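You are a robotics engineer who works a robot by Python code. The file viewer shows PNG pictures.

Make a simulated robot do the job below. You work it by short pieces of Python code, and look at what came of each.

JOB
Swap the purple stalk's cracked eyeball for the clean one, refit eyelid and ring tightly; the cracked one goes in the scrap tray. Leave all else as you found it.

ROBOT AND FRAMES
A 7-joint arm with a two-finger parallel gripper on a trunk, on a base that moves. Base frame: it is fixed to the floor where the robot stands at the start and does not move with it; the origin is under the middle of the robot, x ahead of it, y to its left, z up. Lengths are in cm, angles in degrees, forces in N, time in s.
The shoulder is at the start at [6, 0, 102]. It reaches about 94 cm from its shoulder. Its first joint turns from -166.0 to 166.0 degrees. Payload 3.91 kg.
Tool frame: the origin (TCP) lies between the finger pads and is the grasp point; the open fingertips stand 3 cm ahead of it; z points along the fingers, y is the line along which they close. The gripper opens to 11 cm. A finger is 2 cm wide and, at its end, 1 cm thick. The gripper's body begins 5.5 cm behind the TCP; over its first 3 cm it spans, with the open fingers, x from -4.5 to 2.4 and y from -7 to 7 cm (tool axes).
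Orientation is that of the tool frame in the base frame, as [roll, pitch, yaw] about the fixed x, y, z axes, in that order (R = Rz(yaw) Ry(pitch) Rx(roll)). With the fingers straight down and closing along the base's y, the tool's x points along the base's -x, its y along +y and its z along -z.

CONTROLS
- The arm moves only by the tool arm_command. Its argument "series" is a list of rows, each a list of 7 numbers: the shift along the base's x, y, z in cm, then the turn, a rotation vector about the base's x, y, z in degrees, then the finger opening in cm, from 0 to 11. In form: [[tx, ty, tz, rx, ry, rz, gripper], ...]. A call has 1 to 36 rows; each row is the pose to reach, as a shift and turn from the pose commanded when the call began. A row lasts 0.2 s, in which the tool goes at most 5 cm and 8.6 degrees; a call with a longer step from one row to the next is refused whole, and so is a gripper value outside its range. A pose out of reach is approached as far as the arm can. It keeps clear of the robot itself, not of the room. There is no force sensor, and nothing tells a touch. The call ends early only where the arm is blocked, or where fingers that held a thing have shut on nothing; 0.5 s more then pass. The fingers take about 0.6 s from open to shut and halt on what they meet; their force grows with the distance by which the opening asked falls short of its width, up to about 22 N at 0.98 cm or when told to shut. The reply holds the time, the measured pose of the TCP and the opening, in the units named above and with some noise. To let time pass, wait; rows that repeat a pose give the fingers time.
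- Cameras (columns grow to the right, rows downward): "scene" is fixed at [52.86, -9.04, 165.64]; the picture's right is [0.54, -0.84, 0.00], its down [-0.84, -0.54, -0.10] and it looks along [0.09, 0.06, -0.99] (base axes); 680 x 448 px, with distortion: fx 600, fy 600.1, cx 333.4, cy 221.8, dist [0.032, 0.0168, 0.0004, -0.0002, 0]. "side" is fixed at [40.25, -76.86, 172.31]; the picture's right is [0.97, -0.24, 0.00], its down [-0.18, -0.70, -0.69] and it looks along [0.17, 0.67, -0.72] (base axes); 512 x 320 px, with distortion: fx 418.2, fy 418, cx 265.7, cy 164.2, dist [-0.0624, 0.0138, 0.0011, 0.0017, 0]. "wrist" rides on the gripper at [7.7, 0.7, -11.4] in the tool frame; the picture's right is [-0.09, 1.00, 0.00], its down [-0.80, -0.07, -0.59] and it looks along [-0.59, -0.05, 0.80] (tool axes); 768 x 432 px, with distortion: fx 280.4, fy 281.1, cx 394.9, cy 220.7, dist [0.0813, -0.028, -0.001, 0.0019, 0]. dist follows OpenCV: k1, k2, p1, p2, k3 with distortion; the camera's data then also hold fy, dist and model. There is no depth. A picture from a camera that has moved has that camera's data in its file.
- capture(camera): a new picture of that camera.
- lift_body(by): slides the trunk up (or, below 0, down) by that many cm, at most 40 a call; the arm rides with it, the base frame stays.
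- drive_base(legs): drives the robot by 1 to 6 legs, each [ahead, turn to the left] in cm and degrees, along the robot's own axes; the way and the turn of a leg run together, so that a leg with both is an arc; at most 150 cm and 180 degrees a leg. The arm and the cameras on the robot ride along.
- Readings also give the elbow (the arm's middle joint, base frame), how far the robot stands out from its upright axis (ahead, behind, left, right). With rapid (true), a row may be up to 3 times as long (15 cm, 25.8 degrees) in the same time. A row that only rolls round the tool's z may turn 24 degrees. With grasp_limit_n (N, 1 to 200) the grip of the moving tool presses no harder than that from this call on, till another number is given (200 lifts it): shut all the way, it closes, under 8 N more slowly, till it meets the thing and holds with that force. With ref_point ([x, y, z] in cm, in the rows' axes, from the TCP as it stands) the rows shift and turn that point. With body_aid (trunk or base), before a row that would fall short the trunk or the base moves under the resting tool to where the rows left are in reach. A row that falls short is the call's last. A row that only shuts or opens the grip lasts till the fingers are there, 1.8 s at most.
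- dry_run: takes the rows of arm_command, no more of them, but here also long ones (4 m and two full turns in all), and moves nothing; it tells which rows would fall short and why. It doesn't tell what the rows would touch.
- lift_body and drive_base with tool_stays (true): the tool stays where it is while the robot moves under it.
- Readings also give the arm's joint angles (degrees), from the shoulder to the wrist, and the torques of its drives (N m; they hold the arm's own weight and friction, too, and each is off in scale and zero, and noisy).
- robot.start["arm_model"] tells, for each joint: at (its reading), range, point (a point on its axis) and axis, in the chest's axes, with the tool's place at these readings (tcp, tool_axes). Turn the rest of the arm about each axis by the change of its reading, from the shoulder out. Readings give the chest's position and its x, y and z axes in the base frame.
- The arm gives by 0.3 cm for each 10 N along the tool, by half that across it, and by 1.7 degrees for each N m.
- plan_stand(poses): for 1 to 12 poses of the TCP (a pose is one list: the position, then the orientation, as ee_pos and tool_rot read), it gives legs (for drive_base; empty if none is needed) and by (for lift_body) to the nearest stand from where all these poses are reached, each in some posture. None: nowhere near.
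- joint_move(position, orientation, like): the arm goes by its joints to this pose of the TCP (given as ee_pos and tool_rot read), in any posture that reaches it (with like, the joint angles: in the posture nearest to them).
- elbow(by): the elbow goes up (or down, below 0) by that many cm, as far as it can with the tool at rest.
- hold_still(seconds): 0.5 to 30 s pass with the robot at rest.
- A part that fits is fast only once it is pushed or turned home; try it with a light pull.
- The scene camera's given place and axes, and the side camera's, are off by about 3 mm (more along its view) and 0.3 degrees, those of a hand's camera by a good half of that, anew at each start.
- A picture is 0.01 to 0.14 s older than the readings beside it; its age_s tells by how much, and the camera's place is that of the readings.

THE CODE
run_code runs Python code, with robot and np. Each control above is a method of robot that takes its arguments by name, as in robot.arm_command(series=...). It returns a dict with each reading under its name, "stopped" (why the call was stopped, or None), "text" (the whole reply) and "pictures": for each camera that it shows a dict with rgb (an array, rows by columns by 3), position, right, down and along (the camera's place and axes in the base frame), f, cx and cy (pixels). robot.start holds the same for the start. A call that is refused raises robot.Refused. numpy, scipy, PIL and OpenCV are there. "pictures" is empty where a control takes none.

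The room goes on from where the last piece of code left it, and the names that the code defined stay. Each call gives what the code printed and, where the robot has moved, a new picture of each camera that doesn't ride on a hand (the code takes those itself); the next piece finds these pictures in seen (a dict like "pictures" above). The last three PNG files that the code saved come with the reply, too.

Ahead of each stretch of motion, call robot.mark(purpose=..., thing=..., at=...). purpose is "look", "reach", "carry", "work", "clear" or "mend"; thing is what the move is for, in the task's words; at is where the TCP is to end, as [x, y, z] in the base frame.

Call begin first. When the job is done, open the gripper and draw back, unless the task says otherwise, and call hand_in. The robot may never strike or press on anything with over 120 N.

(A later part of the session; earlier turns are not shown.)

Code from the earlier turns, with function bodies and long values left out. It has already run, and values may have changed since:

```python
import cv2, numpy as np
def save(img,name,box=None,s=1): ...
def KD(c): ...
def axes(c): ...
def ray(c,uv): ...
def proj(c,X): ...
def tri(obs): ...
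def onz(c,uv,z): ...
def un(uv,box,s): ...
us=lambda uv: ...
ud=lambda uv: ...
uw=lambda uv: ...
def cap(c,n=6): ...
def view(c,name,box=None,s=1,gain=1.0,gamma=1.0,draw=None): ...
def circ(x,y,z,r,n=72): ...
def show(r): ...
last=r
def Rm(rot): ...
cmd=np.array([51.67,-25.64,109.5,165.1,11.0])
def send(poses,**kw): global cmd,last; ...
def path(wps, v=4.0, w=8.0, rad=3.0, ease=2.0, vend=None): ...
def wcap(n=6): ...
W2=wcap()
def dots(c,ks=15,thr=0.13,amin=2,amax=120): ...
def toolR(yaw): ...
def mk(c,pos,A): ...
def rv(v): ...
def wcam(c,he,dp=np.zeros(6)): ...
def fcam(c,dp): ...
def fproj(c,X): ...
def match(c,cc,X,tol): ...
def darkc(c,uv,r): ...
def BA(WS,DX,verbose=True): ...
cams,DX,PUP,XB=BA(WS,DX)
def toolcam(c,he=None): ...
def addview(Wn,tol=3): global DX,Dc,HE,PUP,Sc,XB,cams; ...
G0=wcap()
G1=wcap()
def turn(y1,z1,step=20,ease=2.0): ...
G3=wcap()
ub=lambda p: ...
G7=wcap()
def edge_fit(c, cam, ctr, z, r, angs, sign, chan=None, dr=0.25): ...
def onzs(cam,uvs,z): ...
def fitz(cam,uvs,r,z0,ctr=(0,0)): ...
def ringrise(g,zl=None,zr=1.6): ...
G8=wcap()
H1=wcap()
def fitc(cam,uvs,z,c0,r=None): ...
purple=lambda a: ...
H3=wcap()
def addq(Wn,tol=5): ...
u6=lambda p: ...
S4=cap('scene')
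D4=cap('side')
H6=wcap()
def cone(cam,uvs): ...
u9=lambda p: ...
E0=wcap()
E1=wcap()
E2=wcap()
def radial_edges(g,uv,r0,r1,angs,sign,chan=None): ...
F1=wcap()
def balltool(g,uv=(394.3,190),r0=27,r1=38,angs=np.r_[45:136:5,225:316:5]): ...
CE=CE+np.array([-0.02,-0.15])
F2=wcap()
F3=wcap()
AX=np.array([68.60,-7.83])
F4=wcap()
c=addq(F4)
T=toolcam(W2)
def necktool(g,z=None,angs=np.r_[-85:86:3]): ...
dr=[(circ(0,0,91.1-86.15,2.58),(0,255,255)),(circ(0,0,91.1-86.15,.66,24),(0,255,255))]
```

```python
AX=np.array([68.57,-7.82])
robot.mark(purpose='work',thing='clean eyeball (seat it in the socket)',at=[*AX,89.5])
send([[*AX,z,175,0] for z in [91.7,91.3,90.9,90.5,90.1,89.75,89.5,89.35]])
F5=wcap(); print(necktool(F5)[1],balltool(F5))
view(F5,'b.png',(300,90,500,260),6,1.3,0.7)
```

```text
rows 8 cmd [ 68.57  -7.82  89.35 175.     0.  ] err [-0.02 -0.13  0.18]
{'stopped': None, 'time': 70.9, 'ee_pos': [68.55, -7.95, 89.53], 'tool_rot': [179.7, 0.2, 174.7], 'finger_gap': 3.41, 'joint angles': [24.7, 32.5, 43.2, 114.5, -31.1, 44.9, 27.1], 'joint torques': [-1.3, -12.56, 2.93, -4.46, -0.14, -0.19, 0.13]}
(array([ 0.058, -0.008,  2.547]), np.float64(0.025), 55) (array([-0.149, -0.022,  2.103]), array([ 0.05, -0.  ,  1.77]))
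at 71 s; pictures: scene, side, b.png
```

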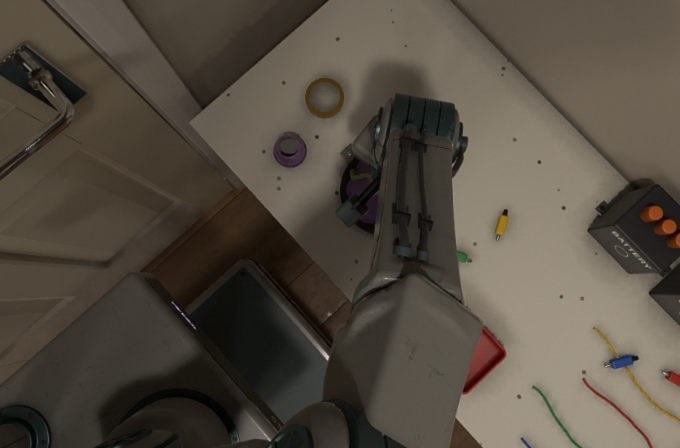

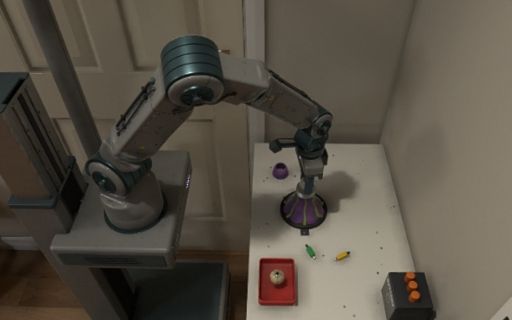

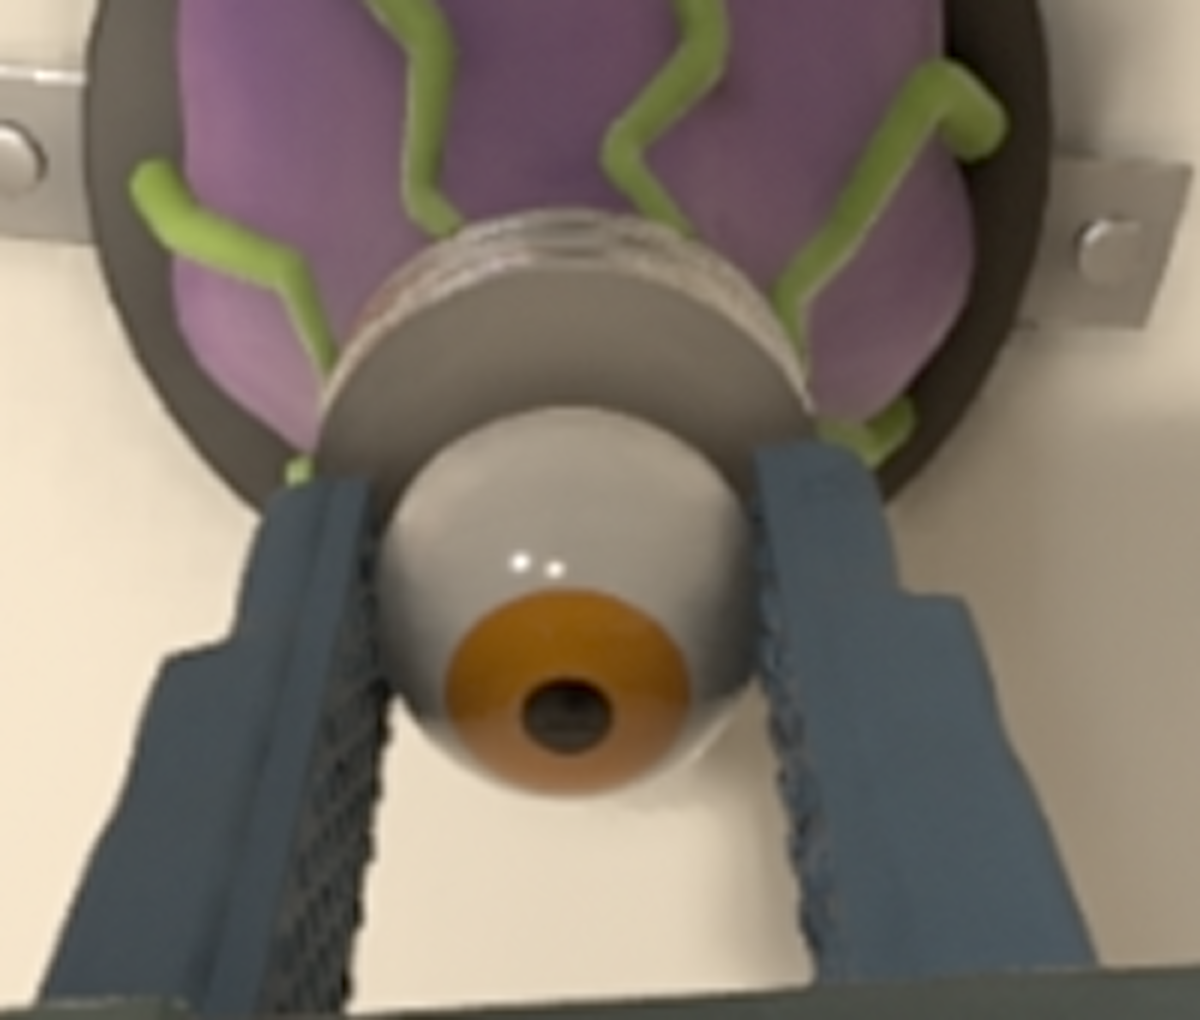

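```python
def shift(a,b,box):
    A=a['rgbf'].mean(2)[box[1]:box[3],box[0]:box[2]].astype(np.float32);B=b['rgbf'].mean(2)[box[1]:box[3],box[0]:box[2]].astype(np.float32)
    M=np.eye(2,3,dtype=np.float32); cc,M=cv2.findTransformECC(A,B,M,cv2.MOTION_TRANSLATION,(3,200,1e-6),None,3); return M[:,2].round(2),round(cc,3)
pb=(380,197,409,220); nb=(360,110,430,145)
print('old: grip',shift(E0,E1,pb),shift(E0,E1,nb))
print('old: pull',shift(E1,E2,pb))
print('new: lift from block',shift(F2,F3,pb))
print('new: press',shift(F4,F5,pb), 'neck vs old',shift(E1,F5,nb))
```

```text
old: grip (array([-0.28, -0.01], dtype=float32), 0.972) (array([-0.37, -0.19], dtype=float32), 0.968)
old: pull (array([-0.03,  0.03], dtype=float32), 0.999)
new: lift from block (array([-0.02, -0.05], dtype=float32), 0.996)
new: press (array([ 0.05, -0.02], dtype=float32), 0.998) neck vs old (array([-0.15,  0.78], dtype=float32), 0.936)
at 71 s; pictures: none, as the robot has not moved
```

```python
def lidtool(g,z):
    e=edge_fit(g,T,(0,0),z,1.52,np.arange(0,360,5),0,chan=purple,dr=0.2); return fitc(T,e,z,(0,0))
print(lidtool(H3,0.66),lidtool(H6,0.62))
robot.mark(purpose='clear',thing='clean eyeball',at=[*AX,94])
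send([[*AX,89.5,175,4.8]])
robot.mark(purpose='reach',thing='eyelid',at=[66.05,7.5,79.85])
LID=np.array([66.05,7.5])
send(path([[*AX,95.5,175,5.6],[*LID,95.0,185,6.4],[*LID,79.85,185,6.0]],v=4.2,rad=[2.5,6],vend=3))
L0=wcap(); print(lidtool(L0,0.55))
view(L0,'a.png',(300,90,500,260),6,1.3,0.7)
S6=cap('scene'); D7=cap('side')
view(S6,'b.png',(360,150,425,210),14,1.4,0.8)
view(D7,'c.png',(270,150,335,215),14,1.4,0.8)
print(darkc(S6,(393,174),5),darkc(S4,(393,174),5),darkc(D7,(306.4,179),2),darkc(D4,(306.4,179),2))
```

```text
(array([-0.077, -0.032,  1.592]), np.float64(0.034), 67) (array([ 0.027, -0.018,  1.526]), np.float64(0.007), 72)
rows 1 cmd [ 68.57  -7.82  89.5  175.     4.8 ] err [-0.03 -0.11  0.  ]
{'stopped': None, 'time': 71.5, 'ee_pos': [68.54, -7.93, 89.5], 'tool_rot': [179.8, 0.2, 174.7], 'finger_gap': 4.81, 'joint angles': [24.7, 32.5, 43.2, 114.6, -31.1, 44.8, 27.1], 'joint torques': [-0.25, -15.21, 3.68, -5.87, -0.09, 0.02, 0.03]}
rows 11 cmd [ 66.05   7.5   79.85 185.     6.  ] err [ 0.06 -0.15  0.06]
{'stopped': None, 'time': 74.0, 'ee_pos': [66.11, 7.35, 79.91], 'tool_rot': [-179.8, -0.1, -174.9], 'finger_gap': 6.13, 'joint angles': [-1.1, 42.1, 35.4, 118.3, -44.6, 33.8, 48.3], 'joint torques': [-0.57, -17.45, 3.31, -3.79, -0.22, 0.01, 0.13]}
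(array([0.134, 0.092, 1.514]), np.float64(0.006), 72)
[392.86246963 174.14533362] [393.2857938  174.15468275] [306.30824114 178.57054674] [306.50572678 178.65097876]
at 74 s; pictures: scene, side, a.png, b.png, c.png
```

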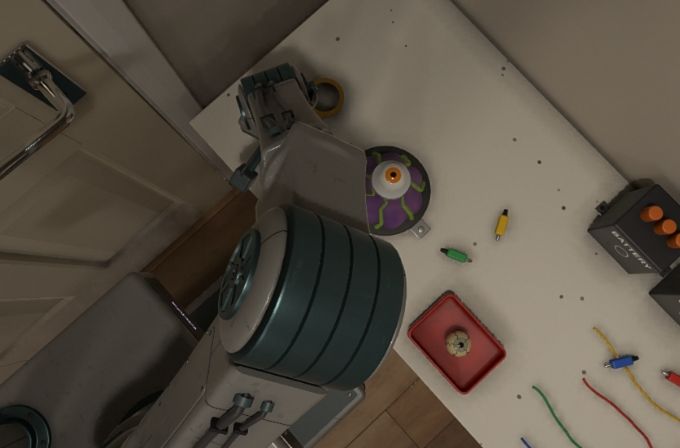

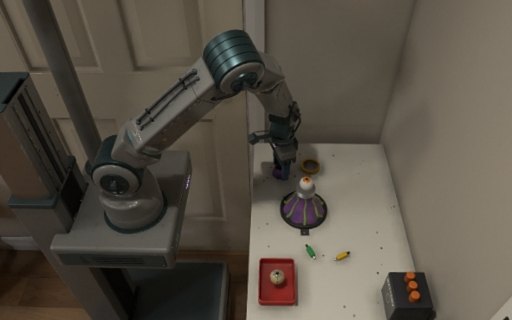

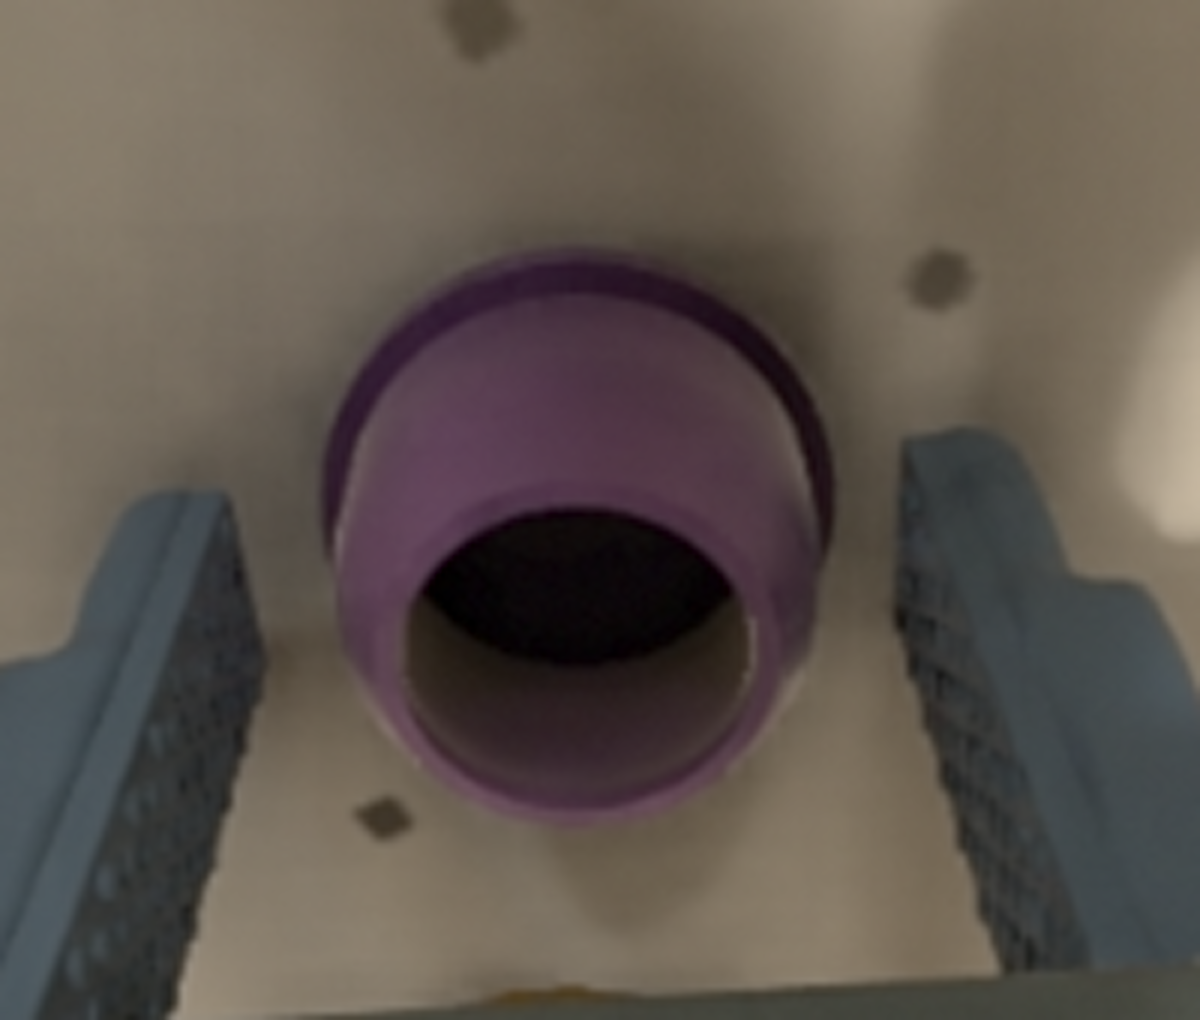

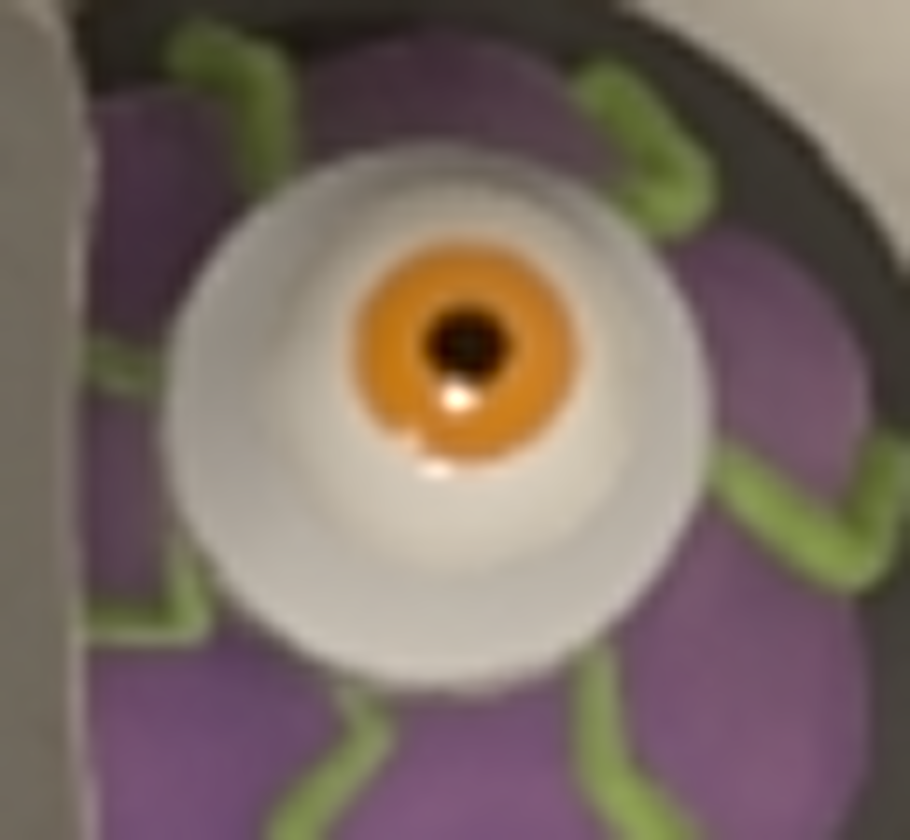

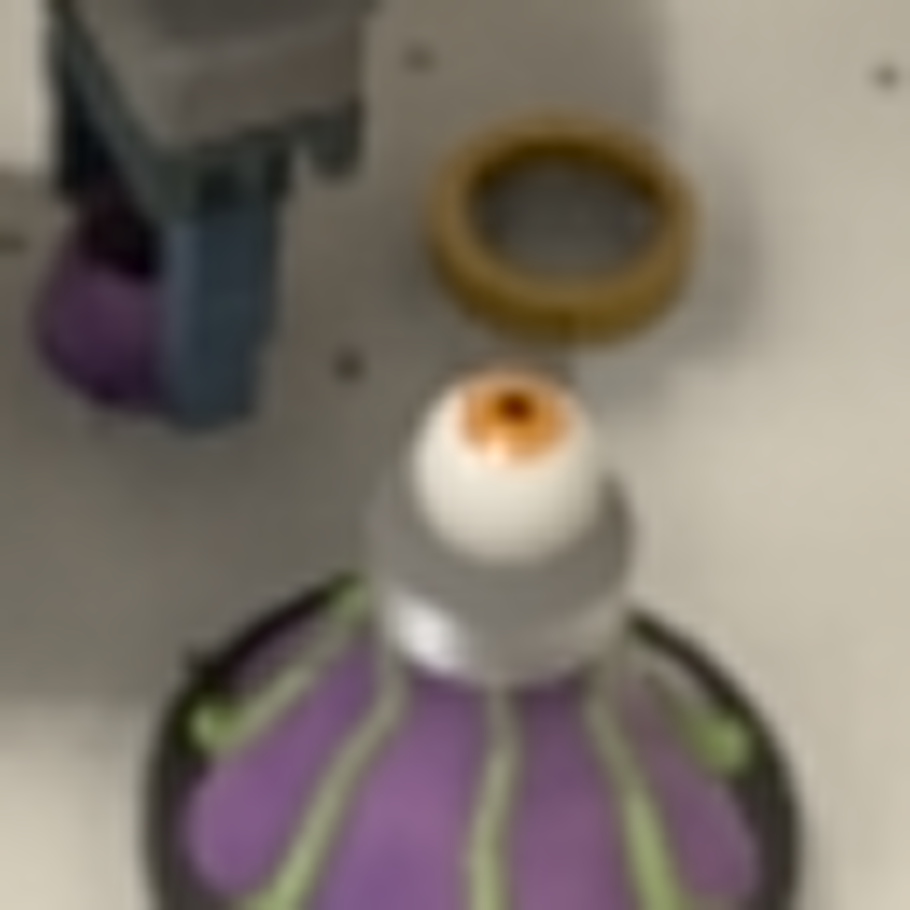

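```python
LID=LID+np.array([-0.1,0.08])
send([[*LID,79.85,185,5.3]],grasp_limit_n=14)
send([[*LID,79.85,185,0]])
L1=wcap(); print(lidtool(L1,0.6))
assert 4.2<last['finger_gap']<4.7
AX=np.array([68.60,-7.82])
robot.mark(purpose='carry',thing='eyelid',at=[*AX,89.8])
send(path([[*LID,96.0,185,0],[*AX,96.0,185,0],[*AX,93.9,185,0]],v=4.2,rad=[5,2],vend=3))
L2=wcap(); c=addq(L2); T=toolcam(W2); print(lidtool(L2,0.6))
dr=[(circ(0,0,c['tool'][0][2]-86.15,2.58),(0,255,255)),(circ(0,0,0.6,1.52,36),(0,255,0))]
view(toolcam(L2),'b.png',(320,90,470,240),7,1.1,0.7,dr)
```

```text
rows 1 cmd [ 65.95   7.58  79.85 185.     5.3 ] err [ 0.12 -0.08  0.15]
{'stopped': None, 'time': 75.1, 'ee_pos': [66.07, 7.5, 80.0], 'tool_rot': [-179.8, -0.1, -174.9], 'finger_gap': 5.23, 'joint angles': [-1.3, 42.1, 35.3, 118.3, -44.6, 33.7, 48.4], 'joint torques': [-0.57, -16.14, 3.23, -4.14, -0.16, 0.07, 0.12]}
rows 1 cmd [ 65.95   7.58  79.85 185.     0.  ] err [ 0.13 -0.07  0.13]
{'stopped': None, 'time': 76.0, 'ee_pos': [66.08, 7.51, 79.98], 'tool_rot': [-179.8, -0.1, -174.9], 'finger_gap': 4.45, 'joint angles': [-1.4, 42.1, 35.3, 118.3, -44.6, 33.7, 48.5], 'joint torques': [-1.06, -16.31, 3.53, -4.35, -0.15, 0.15, 0.06]}
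(array([0.078, 0.009, 1.523]), np.float64(0.008), 72)
rows 10 cmd [ 68.6   -7.82  93.9  185.     0.  ] err [ 0.02 -0.21  0.2 ]
{'stopped': None, 'time': 78.5, 'ee_pos': [68.62, -8.03, 94.1], 'tool_rot': [-179.8, -0.2, -174.9], 'finger_gap': 4.44, 'joint angles': [28.9, 29.2, 48.9, 112.3, -28.5, 51.2, 14.9], 'joint torques': [-0.38, -13.76, 3.14, -6.26, -0.23, -0.01, 0.12]}
n 12 tool [68.7  -7.95 94.02] table 76.18 pupil [68.65 -7.94 89.5 ] HE [ 0.14  0.06 -0.07  0.08  0.   -0.14]
(array([-0.045,  0.   ,  1.609]), np.float64(0.039), 72)
at 78 s; pictures: scene, side, b.png
```

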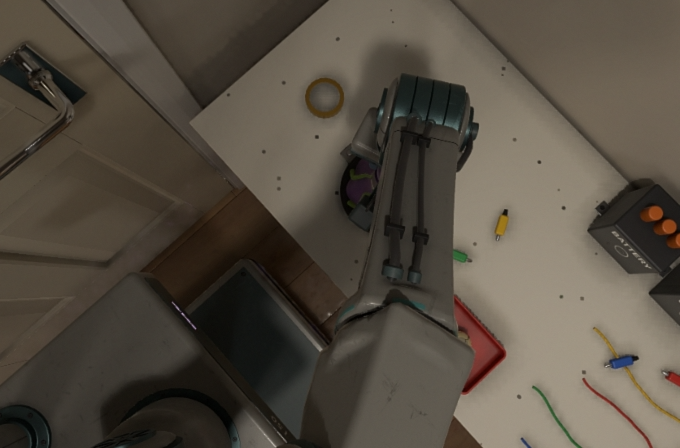

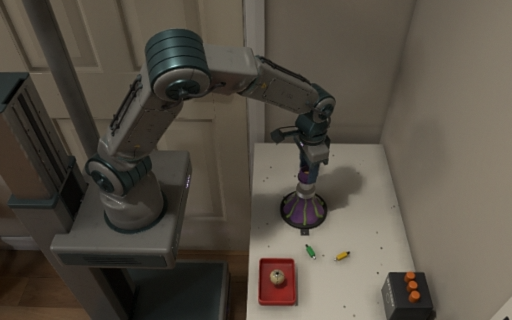

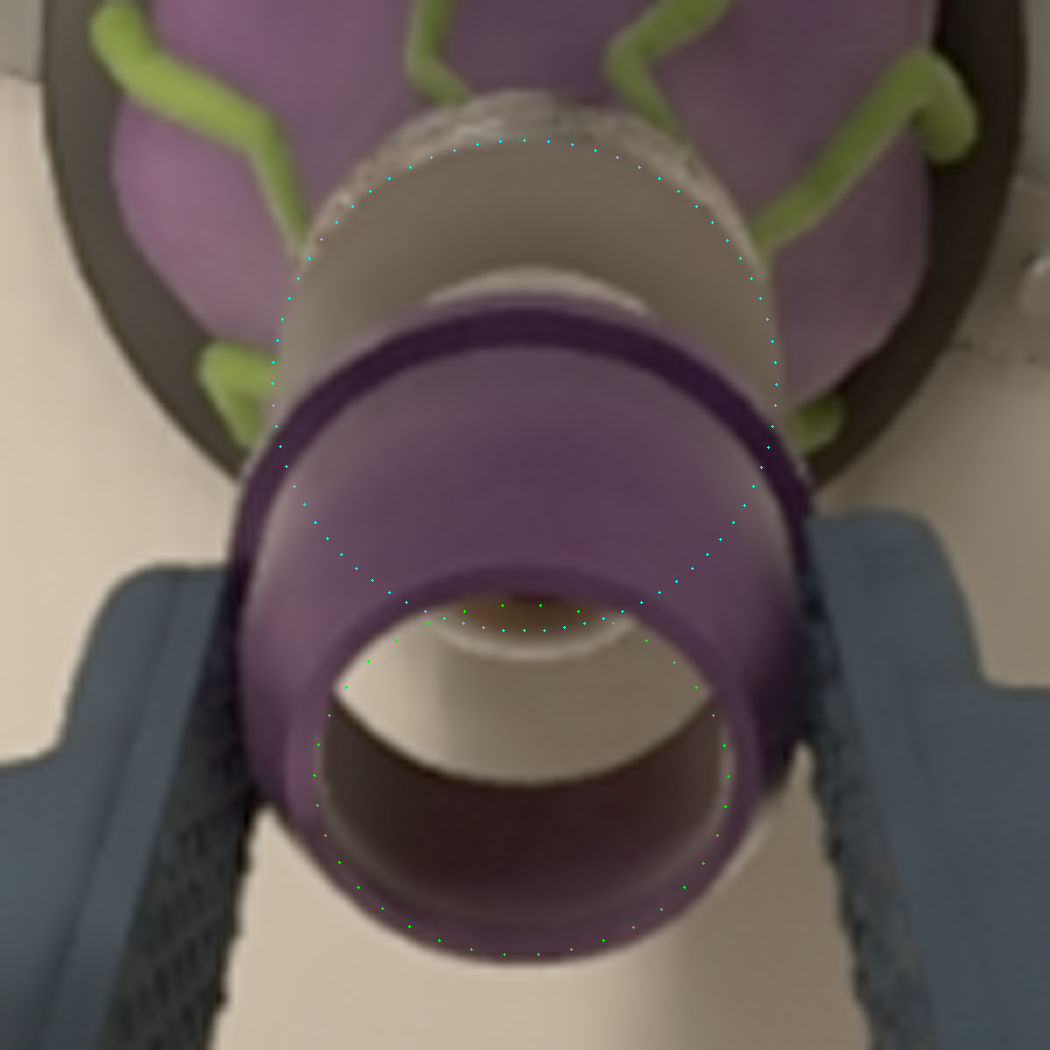

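```python
AX=np.array([68.66,-7.78])
send([[*AX,z,185,0] for z in [93.4,92.6,91.7,90.9,90.3,89.95,89.78]])
L3=wcap(); c=addq(L3); T=toolcam(W2); print(lidtool(L3,0.6))
pu=darkc(L3,fproj(c,PUP)[0],9); print('pupil tool',onz(T,pu,c['tool'][0][2]-PUP[2]))
view(L3,'b.png',(300,90,500,260),6,1.3,0.7)
```

```text
rows 7 cmd [ 68.66  -7.78  89.78 185.     0.  ] err [ 0.08 -0.01  0.19]
{'stopped': None, 'time': 80.1, 'ee_pos': [68.74, -7.79, 89.97], 'tool_rot': [-179.8, -0.1, -174.9], 'finger_gap': 4.44, 'joint angles': [26.5, 33.3, 46.2, 114.2, -33.4, 46.6, 18.9], 'joint torques': [-0.54, -14.93, 3.44, -5.37, -0.23, 0.02, 0.11]}
n 11 tool [68.72 -7.84 89.95] table 76.17 pupil [68.66 -7.93 89.49] HE [ 0.14  0.05 -0.07  0.08  0.   -0.14]
(array([-0.029, -0.002,  1.609]), np.float64(0.026), 71)
pupil tool [ 0.12 -0.02  0.45]
at 80 s; pictures: scene, side, b.png
```

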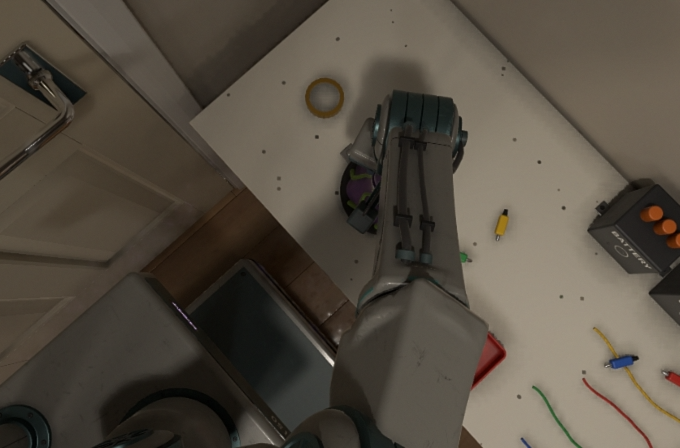

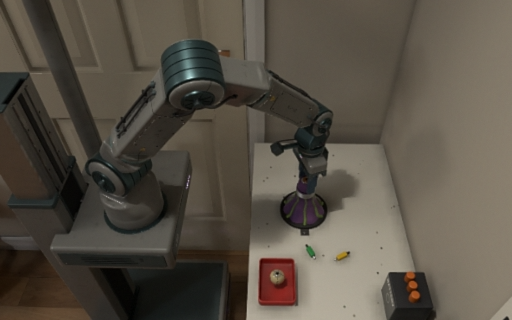

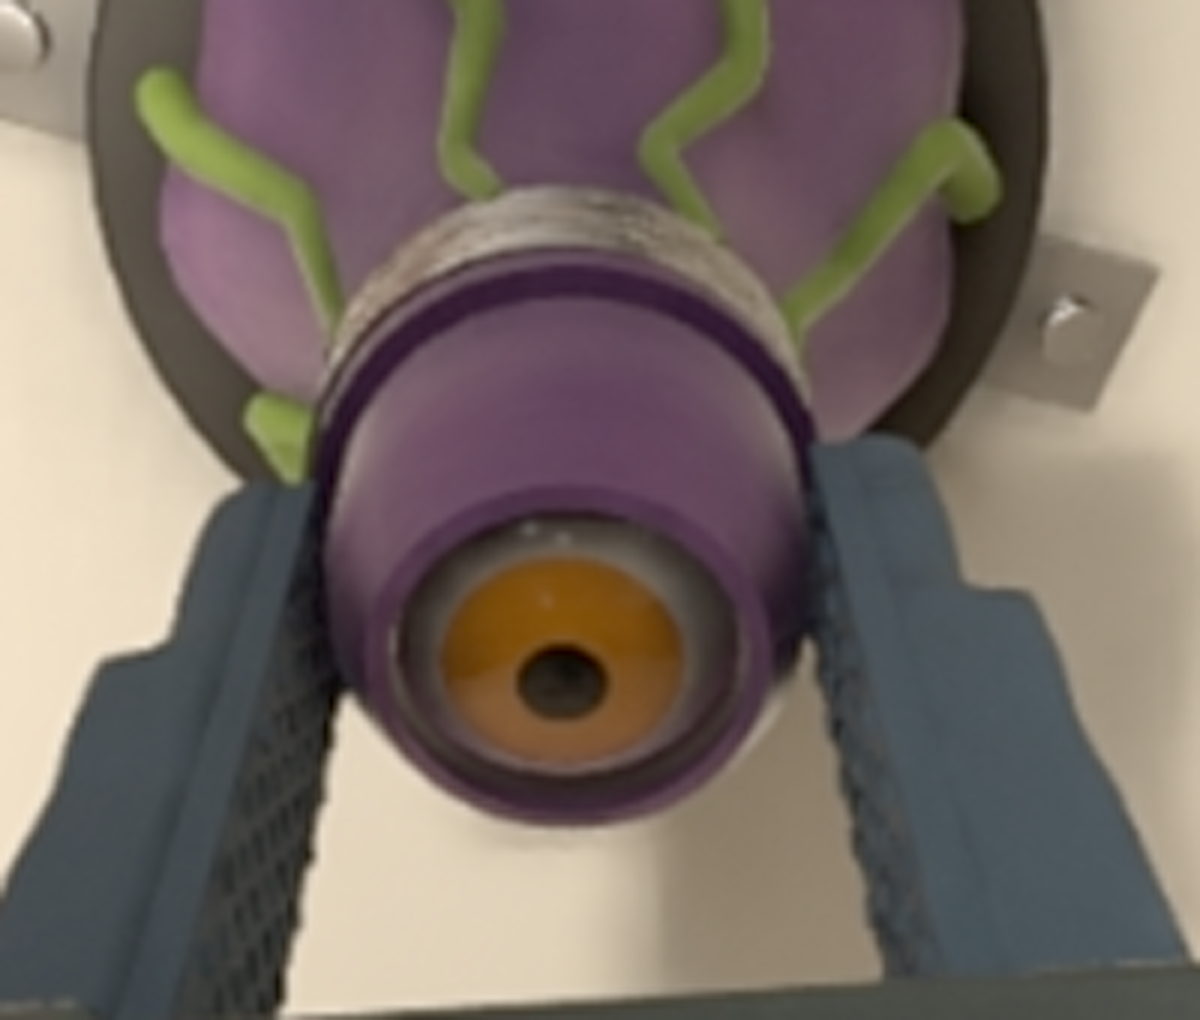

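```python
robot.mark(purpose='clear',thing='eyelid',at=[*AX,94])
send([[68.65,-7.82,89.82,185,6.0]])
RING=np.array([75.52,7.48])
pp=path([[68.65,-7.82,95.5,200,6.6],[*RING,94.5,255,7.6],[*RING,81.5,290,7.6],[*RING,79.2,290,7.4]],v=4.2,rad=[2.5,6,1],vend=3)
print(np.abs(np.diff(np.vstack([cmd,pp]),axis=0)).max(0),len(pp))
robot.mark(purpose='reach',thing='ring',at=[*RING,79.2])
send(pp,grasp_limit_n=200)
R0=wcap()
gold=lambda a:(a[...,0]-a[...,2])/(a.sum(-1)+10)
def ringtool(g,z):
    e=edge_fit(g,T,(0,0),z,2.9,np.r_[110:251:3],-1,chan=gold,dr=0.3)
    e2=edge_fit(g,T,(0,0),z,2.9,np.r_[-45:46:3],-1,chan=gold,dr=0.22)
    return fitc(T,np.vstack([e,e2]),z,(0,0))
print(ringtool(H1,1.35),ringtool(R0,1.5))
view(toolcam(R0),'a.png',(300,90,500,260),6,1.3,0.7,[(circ(0,0,1.5,2.9),(0,255,255))])
S7=cap('scene'); D8=cap('side')
view(S7,'b.png',(360,150,425,210),14,1.4,0.8)
view(D8,'c.png',(270,150,335,215),14,1.4,0.8)
```

```text
rows 1 cmd [ 68.65  -7.82  89.82 185.     6.  ] err [0.09 0.04 0.14]
{'stopped': None, 'time': 80.6, 'ee_pos': [68.74, -7.78, 89.96], 'tool_rot': [-179.8, -0.1, -174.9], 'finger_gap': 6.01, 'joint angles': [26.5, 33.3, 46.2, 114.2, -33.4, 46.6, 18.9], 'joint torques': [-0.66, -14.81, 3.53, -5.73, -0.17, 0.08, 0.1]}
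[0.9374473  2.08776472 2.78758501 7.50503657 0.26007047] 17
rows 17 cmd [ 75.52   7.48  79.2  290.     7.4 ] err [ 0.1  -0.01  0.07]
{'stopped': None, 'time': 84.4, 'ee_pos': [75.62, 7.47, 79.27], 'tool_rot': [-179.9, 0.1, -70.0], 'finger_gap': 7.44, 'joint angles': [10.3, 61.9, 55.9, 99.1, -62.1, 55.5, -53.6], 'joint torques': [-0.52, -19.85, 6.82, -3.6, -0.19, -0.01, 0.17]}
(array([-0.031,  0.028,  2.941]), np.float64(0.015), 78) (array([ 0.173, -0.041,  2.869]), np.float64(0.018), 78)
at 84 s; pictures: scene, side, a.png, b.png, c.png
```

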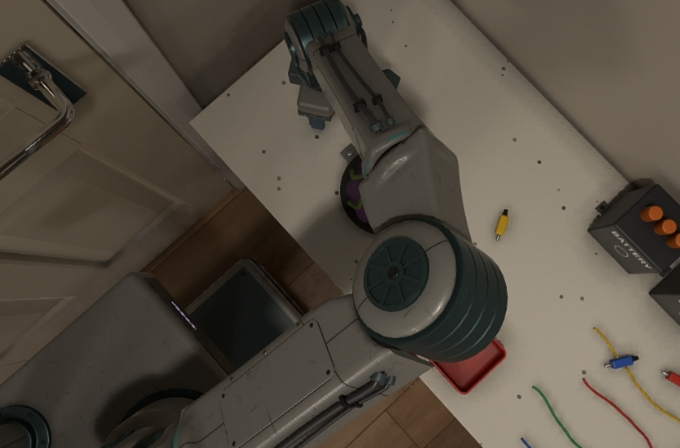

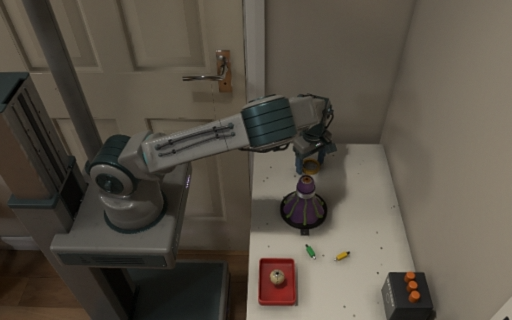

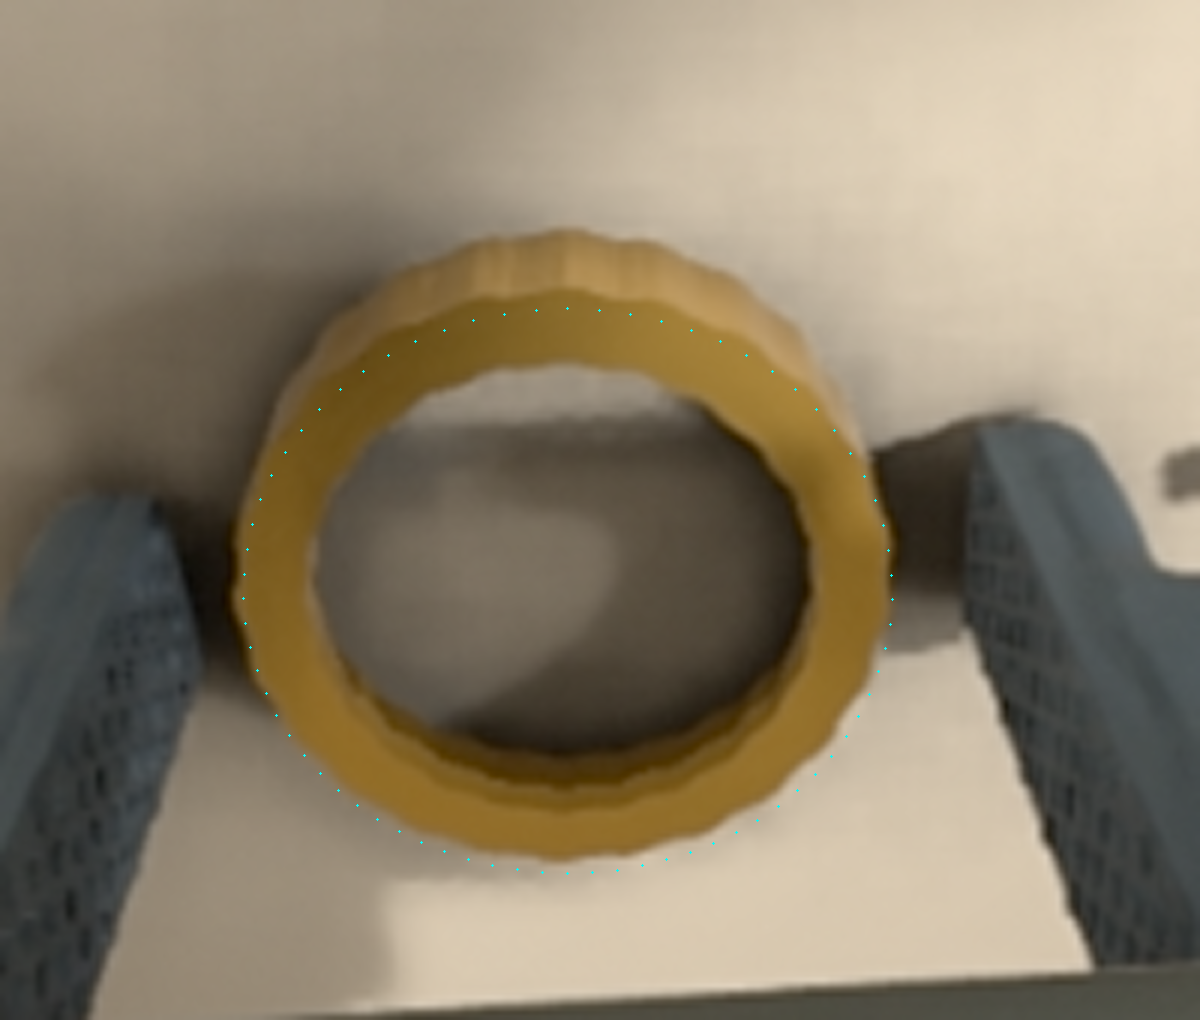

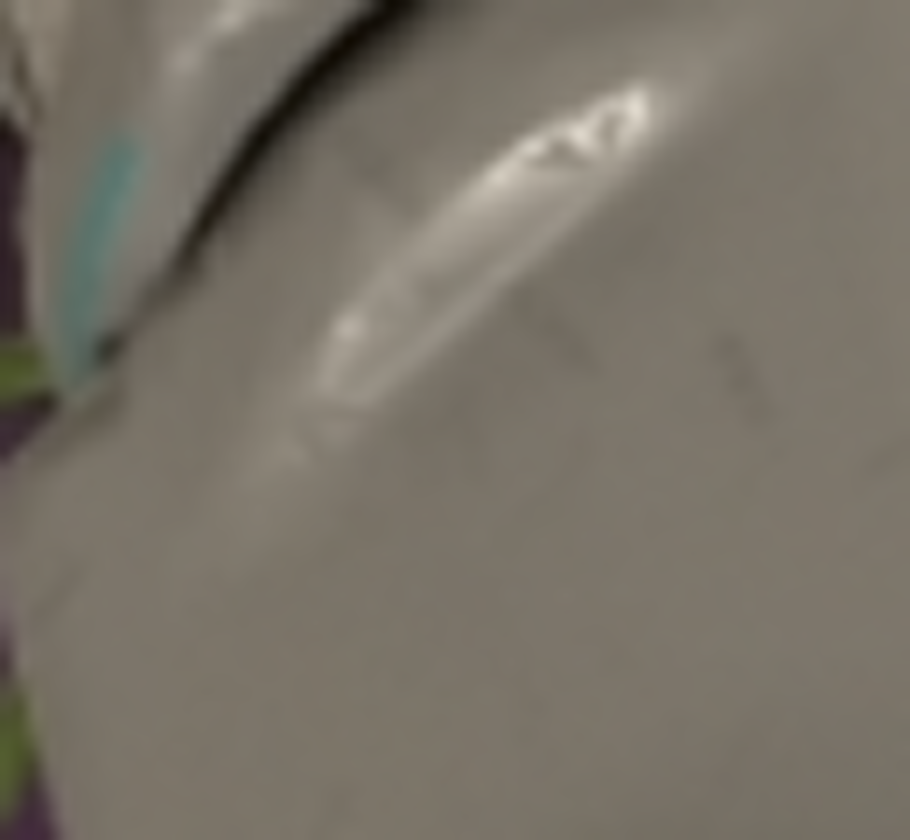

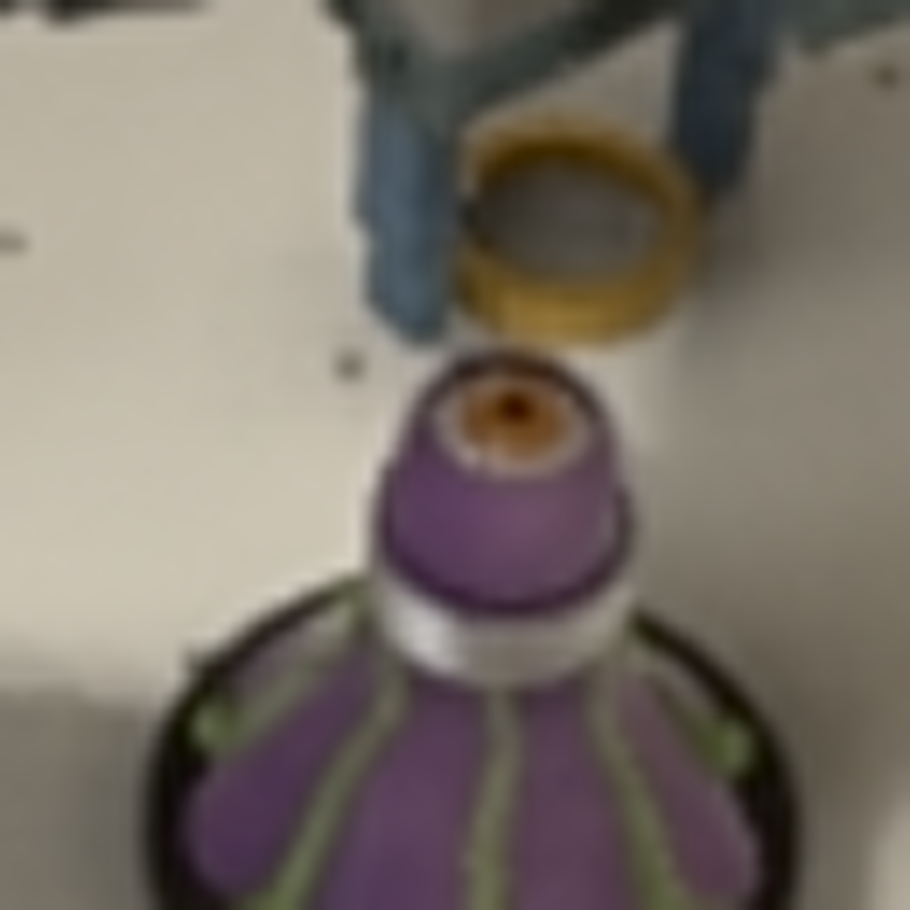

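```python
RING=RING+np.array([0.10,-0.15])
send([[*RING,79.2,290,6.6],[*RING,79.2,290,6.3],[*RING,79.2,290,0]])
R1=wcap(); print(ringtool(R1,1.5))
view(toolcam(R1),'a.png',(300,90,500,260),6,1.3,0.7,[(circ(0,0,1.5,2.9),(0,255,255))])
AX=np.array([68.62,-7.76])
pp=path([[*RING,95.5,325,0],[*AX,95.5,385,0],[*AX,93.2,392,0]],v=4.2,rad=[5,2],vend=3)
d=robot.dry_run(series=[[float(x) for x in [*(p[:3]-cmd[:3]),0,0,p[3]-cmd[3],p[4]]] for p in pp]); print(d['text'],len(pp))
```

```text
rows 3 cmd [ 75.62   7.33  79.2  290.     0.  ] err [-0.13 -0.14 -0.03]
{'stopped': None, 'time': 85.5, 'ee_pos': [75.49, 7.19, 79.17], 'tool_rot': [-179.9, 0.1, -70.1], 'finger_gap': 5.78, 'joint angles': [10.5, 61.9, 55.8, 99.1, -62.1, 55.5, -53.8], 'joint torques': [-0.79, -19.32, 7.01, -3.93, -0.15, 0.09, 0.06]}
(array([-0.064,  0.015,  2.87 ]), np.float64(0.015), 78)
every row is in reach 16
at 86 s; pictures: scene, side, a.png
```

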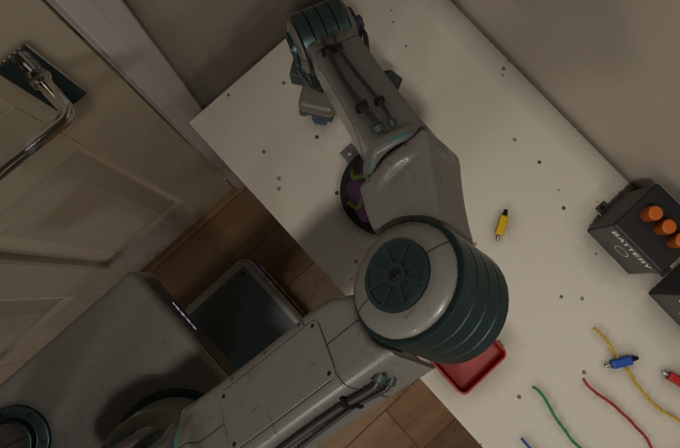

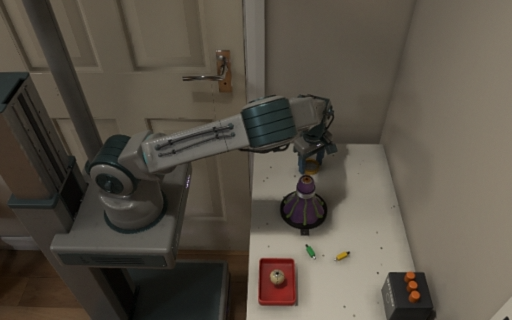

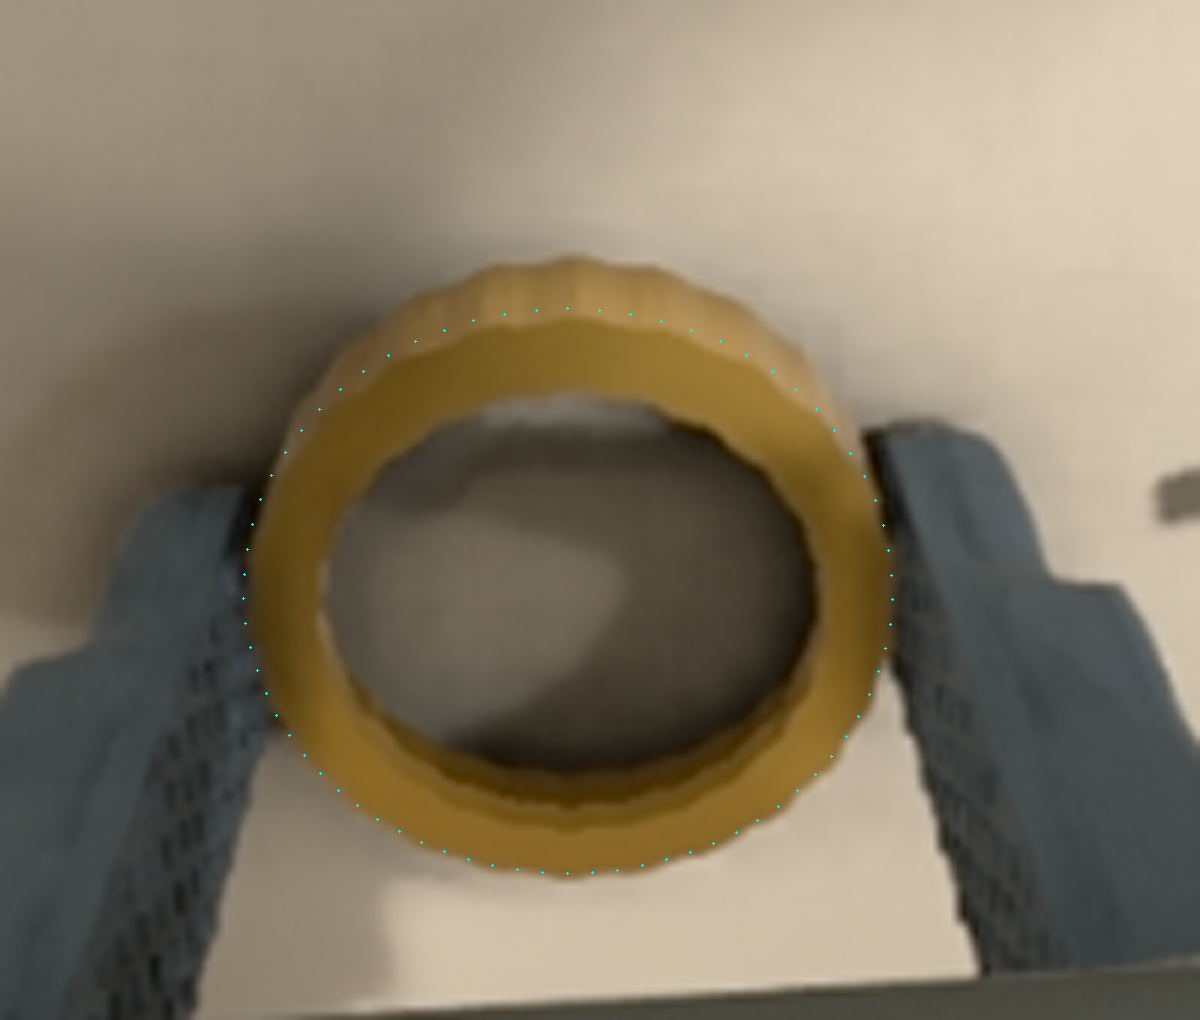

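```python
robot.mark(purpose='carry',thing='ring',at=[*AX,88.8])
send(pp)
R2=wcap(); c=addq(R2); T=toolcam(W2)
pu=darkc(R2,fproj(c,PUP)[0],8); print('pupil tool',onz(T,pu,c['tool'][0][2]-PUP[2]))
print(ringtool(R2,1.42))
zt=c['tool'][0][2]
view(toolcam(R2),'a.png',(300,90,500,260),6,1.3,0.7,[(circ(0,0,1.42,2.9),(0,255,255)),(circ(0,0,zt-86.15,2.58),(0,255,0)),(circ(0,0,zt-89.3,1.52),(0,255,0)),(np.array([0,0,zt-89.5]),(255,0,0))])
```

```text
rows 16 cmd [ 68.62  -7.76  93.2  392.     0.  ] err [-0.01 -0.05  0.02]
{'stopped': None, 'time': 89.1, 'ee_pos': [68.61, -7.81, 93.22], 'tool_rot': [179.9, 0.0, 32.1], 'finger_gap': 5.78, 'joint angles': [46.1, 62.1, 87.9, 112.8, -64.6, 78.0, -163.6], 'joint torques': [-0.24, -16.1, 8.88, -3.82, -0.08, -0.07, 0.15]}
n 12 tool [68.67 -7.85 93.27] table 76.17 pupil [68.65 -7.93 89.49] HE [ 0.15  0.06 -0.07  0.08 -0.01 -0.14]
pupil tool [-0.03  0.02  3.78]
(array([-0.037,  0.005,  2.861]), np.float64(0.016), 78)
at 89 s; pictures: scene, side, a.png
```

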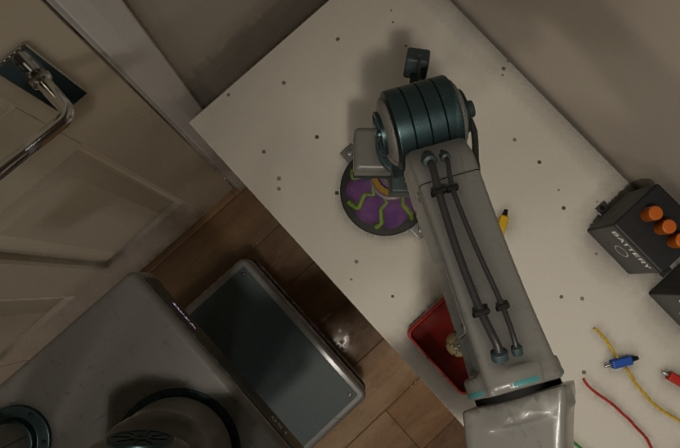

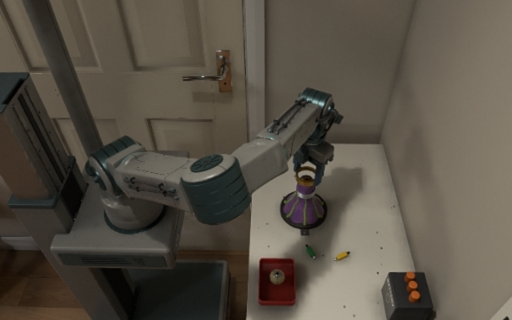

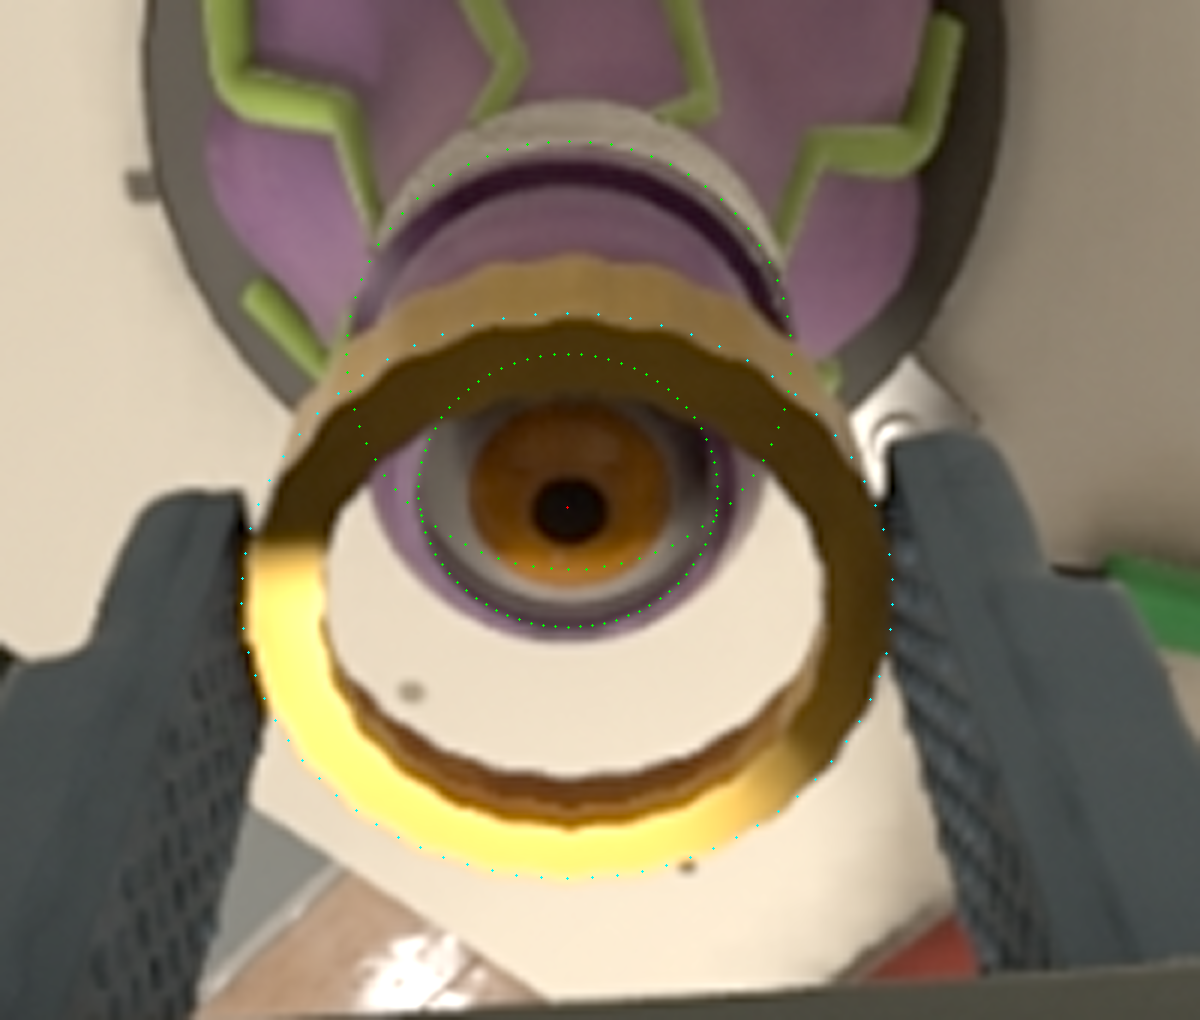

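```python
send([[*AX,z,392,0] for z in [92.7,91.9,91.0,90.2,89.6,89.15,88.8,88.6]])
R3=wcap()
def state(g,zr=1.42):
    z=g['ee'][0][2]-89.5
    uv=fproj(T,[0,0,z])[0]
    e=radial_edges(g,darkc(g,uv,10),4.5,10,np.arange(0,360,10),1,chan=lambda a:a[...,0]-a[...,2]); el=cv2.fitEllipse(e.astype(np.float32)); pu=np.array(el[0])
    o,d=ray(T,pu); zp=o[2]+d[2]*(-o[0]/d[0])
    e=edge_fit(g,T,(0,0),zr,2.9,np.arange(-30,30,1),1,chan=lambda a:np.log(a[...,1]+3)); z_r=fitz(T,e,2.9,zr)
    return dict(pup=pu.round(2).tolist(),zp=round(float(zp),3),zr=round(float(z_r),3),d=round(float(z_r-zp),3),lid=[float(v) for v in ringrise(g,zr=zr)])
print(state(R3))
for nm,g in [('G0',G0),('G1',G1),('G3',G3),('G7',G7),('G8',G8)]:
    pu=darkc(g,fproj(T,[0,0,g['ee'][0][2]-89.5])[0],11) if 'pup' not in g else g['pup']
    o,d=ray(T,pu); zp=o[2]+d[2]*(-o[0]/d[0]); rr=ringrise(g); print(nm,round(zp,3),rr,round(rr[1]-zp,3))
view(R3,'a.png',(300,110,500,260),6,1.3,0.7)
view(G8,'b.png',(300,110,500,260),6,1.3,0.7)
```

```text
rows 8 cmd [ 68.62  -7.76  88.6  392.     0.  ] err [ 0.11 -0.1   0.36]
{'stopped': None, 'time': 90.9, 'ee_pos': [68.73, -7.86, 88.96], 'tool_rot': [179.8, 0.0, 32.0], 'finger_gap': 5.83, 'joint angles': [44.7, 64.4, 83.0, 114.4, -68.8, 74.0, -161.8], 'joint torques': [-0.42, -14.23, 5.32, -0.69, 0.2, 0.08, 0.14]}
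{'pup': [393.66, 217.91], 'zp': -0.733, 'zr': 1.316, 'd': 2.049, 'lid': [-0.634, 1.316, 1.95]}
G0 -0.91 (np.float64(-0.66), np.float64(1.69), np.float64(2.351)) 2.6
G1 -0.83 (np.float64(-0.568), np.float64(1.718), np.float64(2.286)) 2.548
G3 -0.614 (np.float64(-0.38), np.float64(1.787), np.float64(2.168)) 2.401
G7 -0.472 (np.float64(-0.234), np.float64(1.796), np.float64(2.03)) 2.268
G8 -0.746 (np.float64(-0.58), np.float64(1.391), np.float64(1.972)) 2.137
at 91 s; pictures: scene, side, a.png, b.png
```

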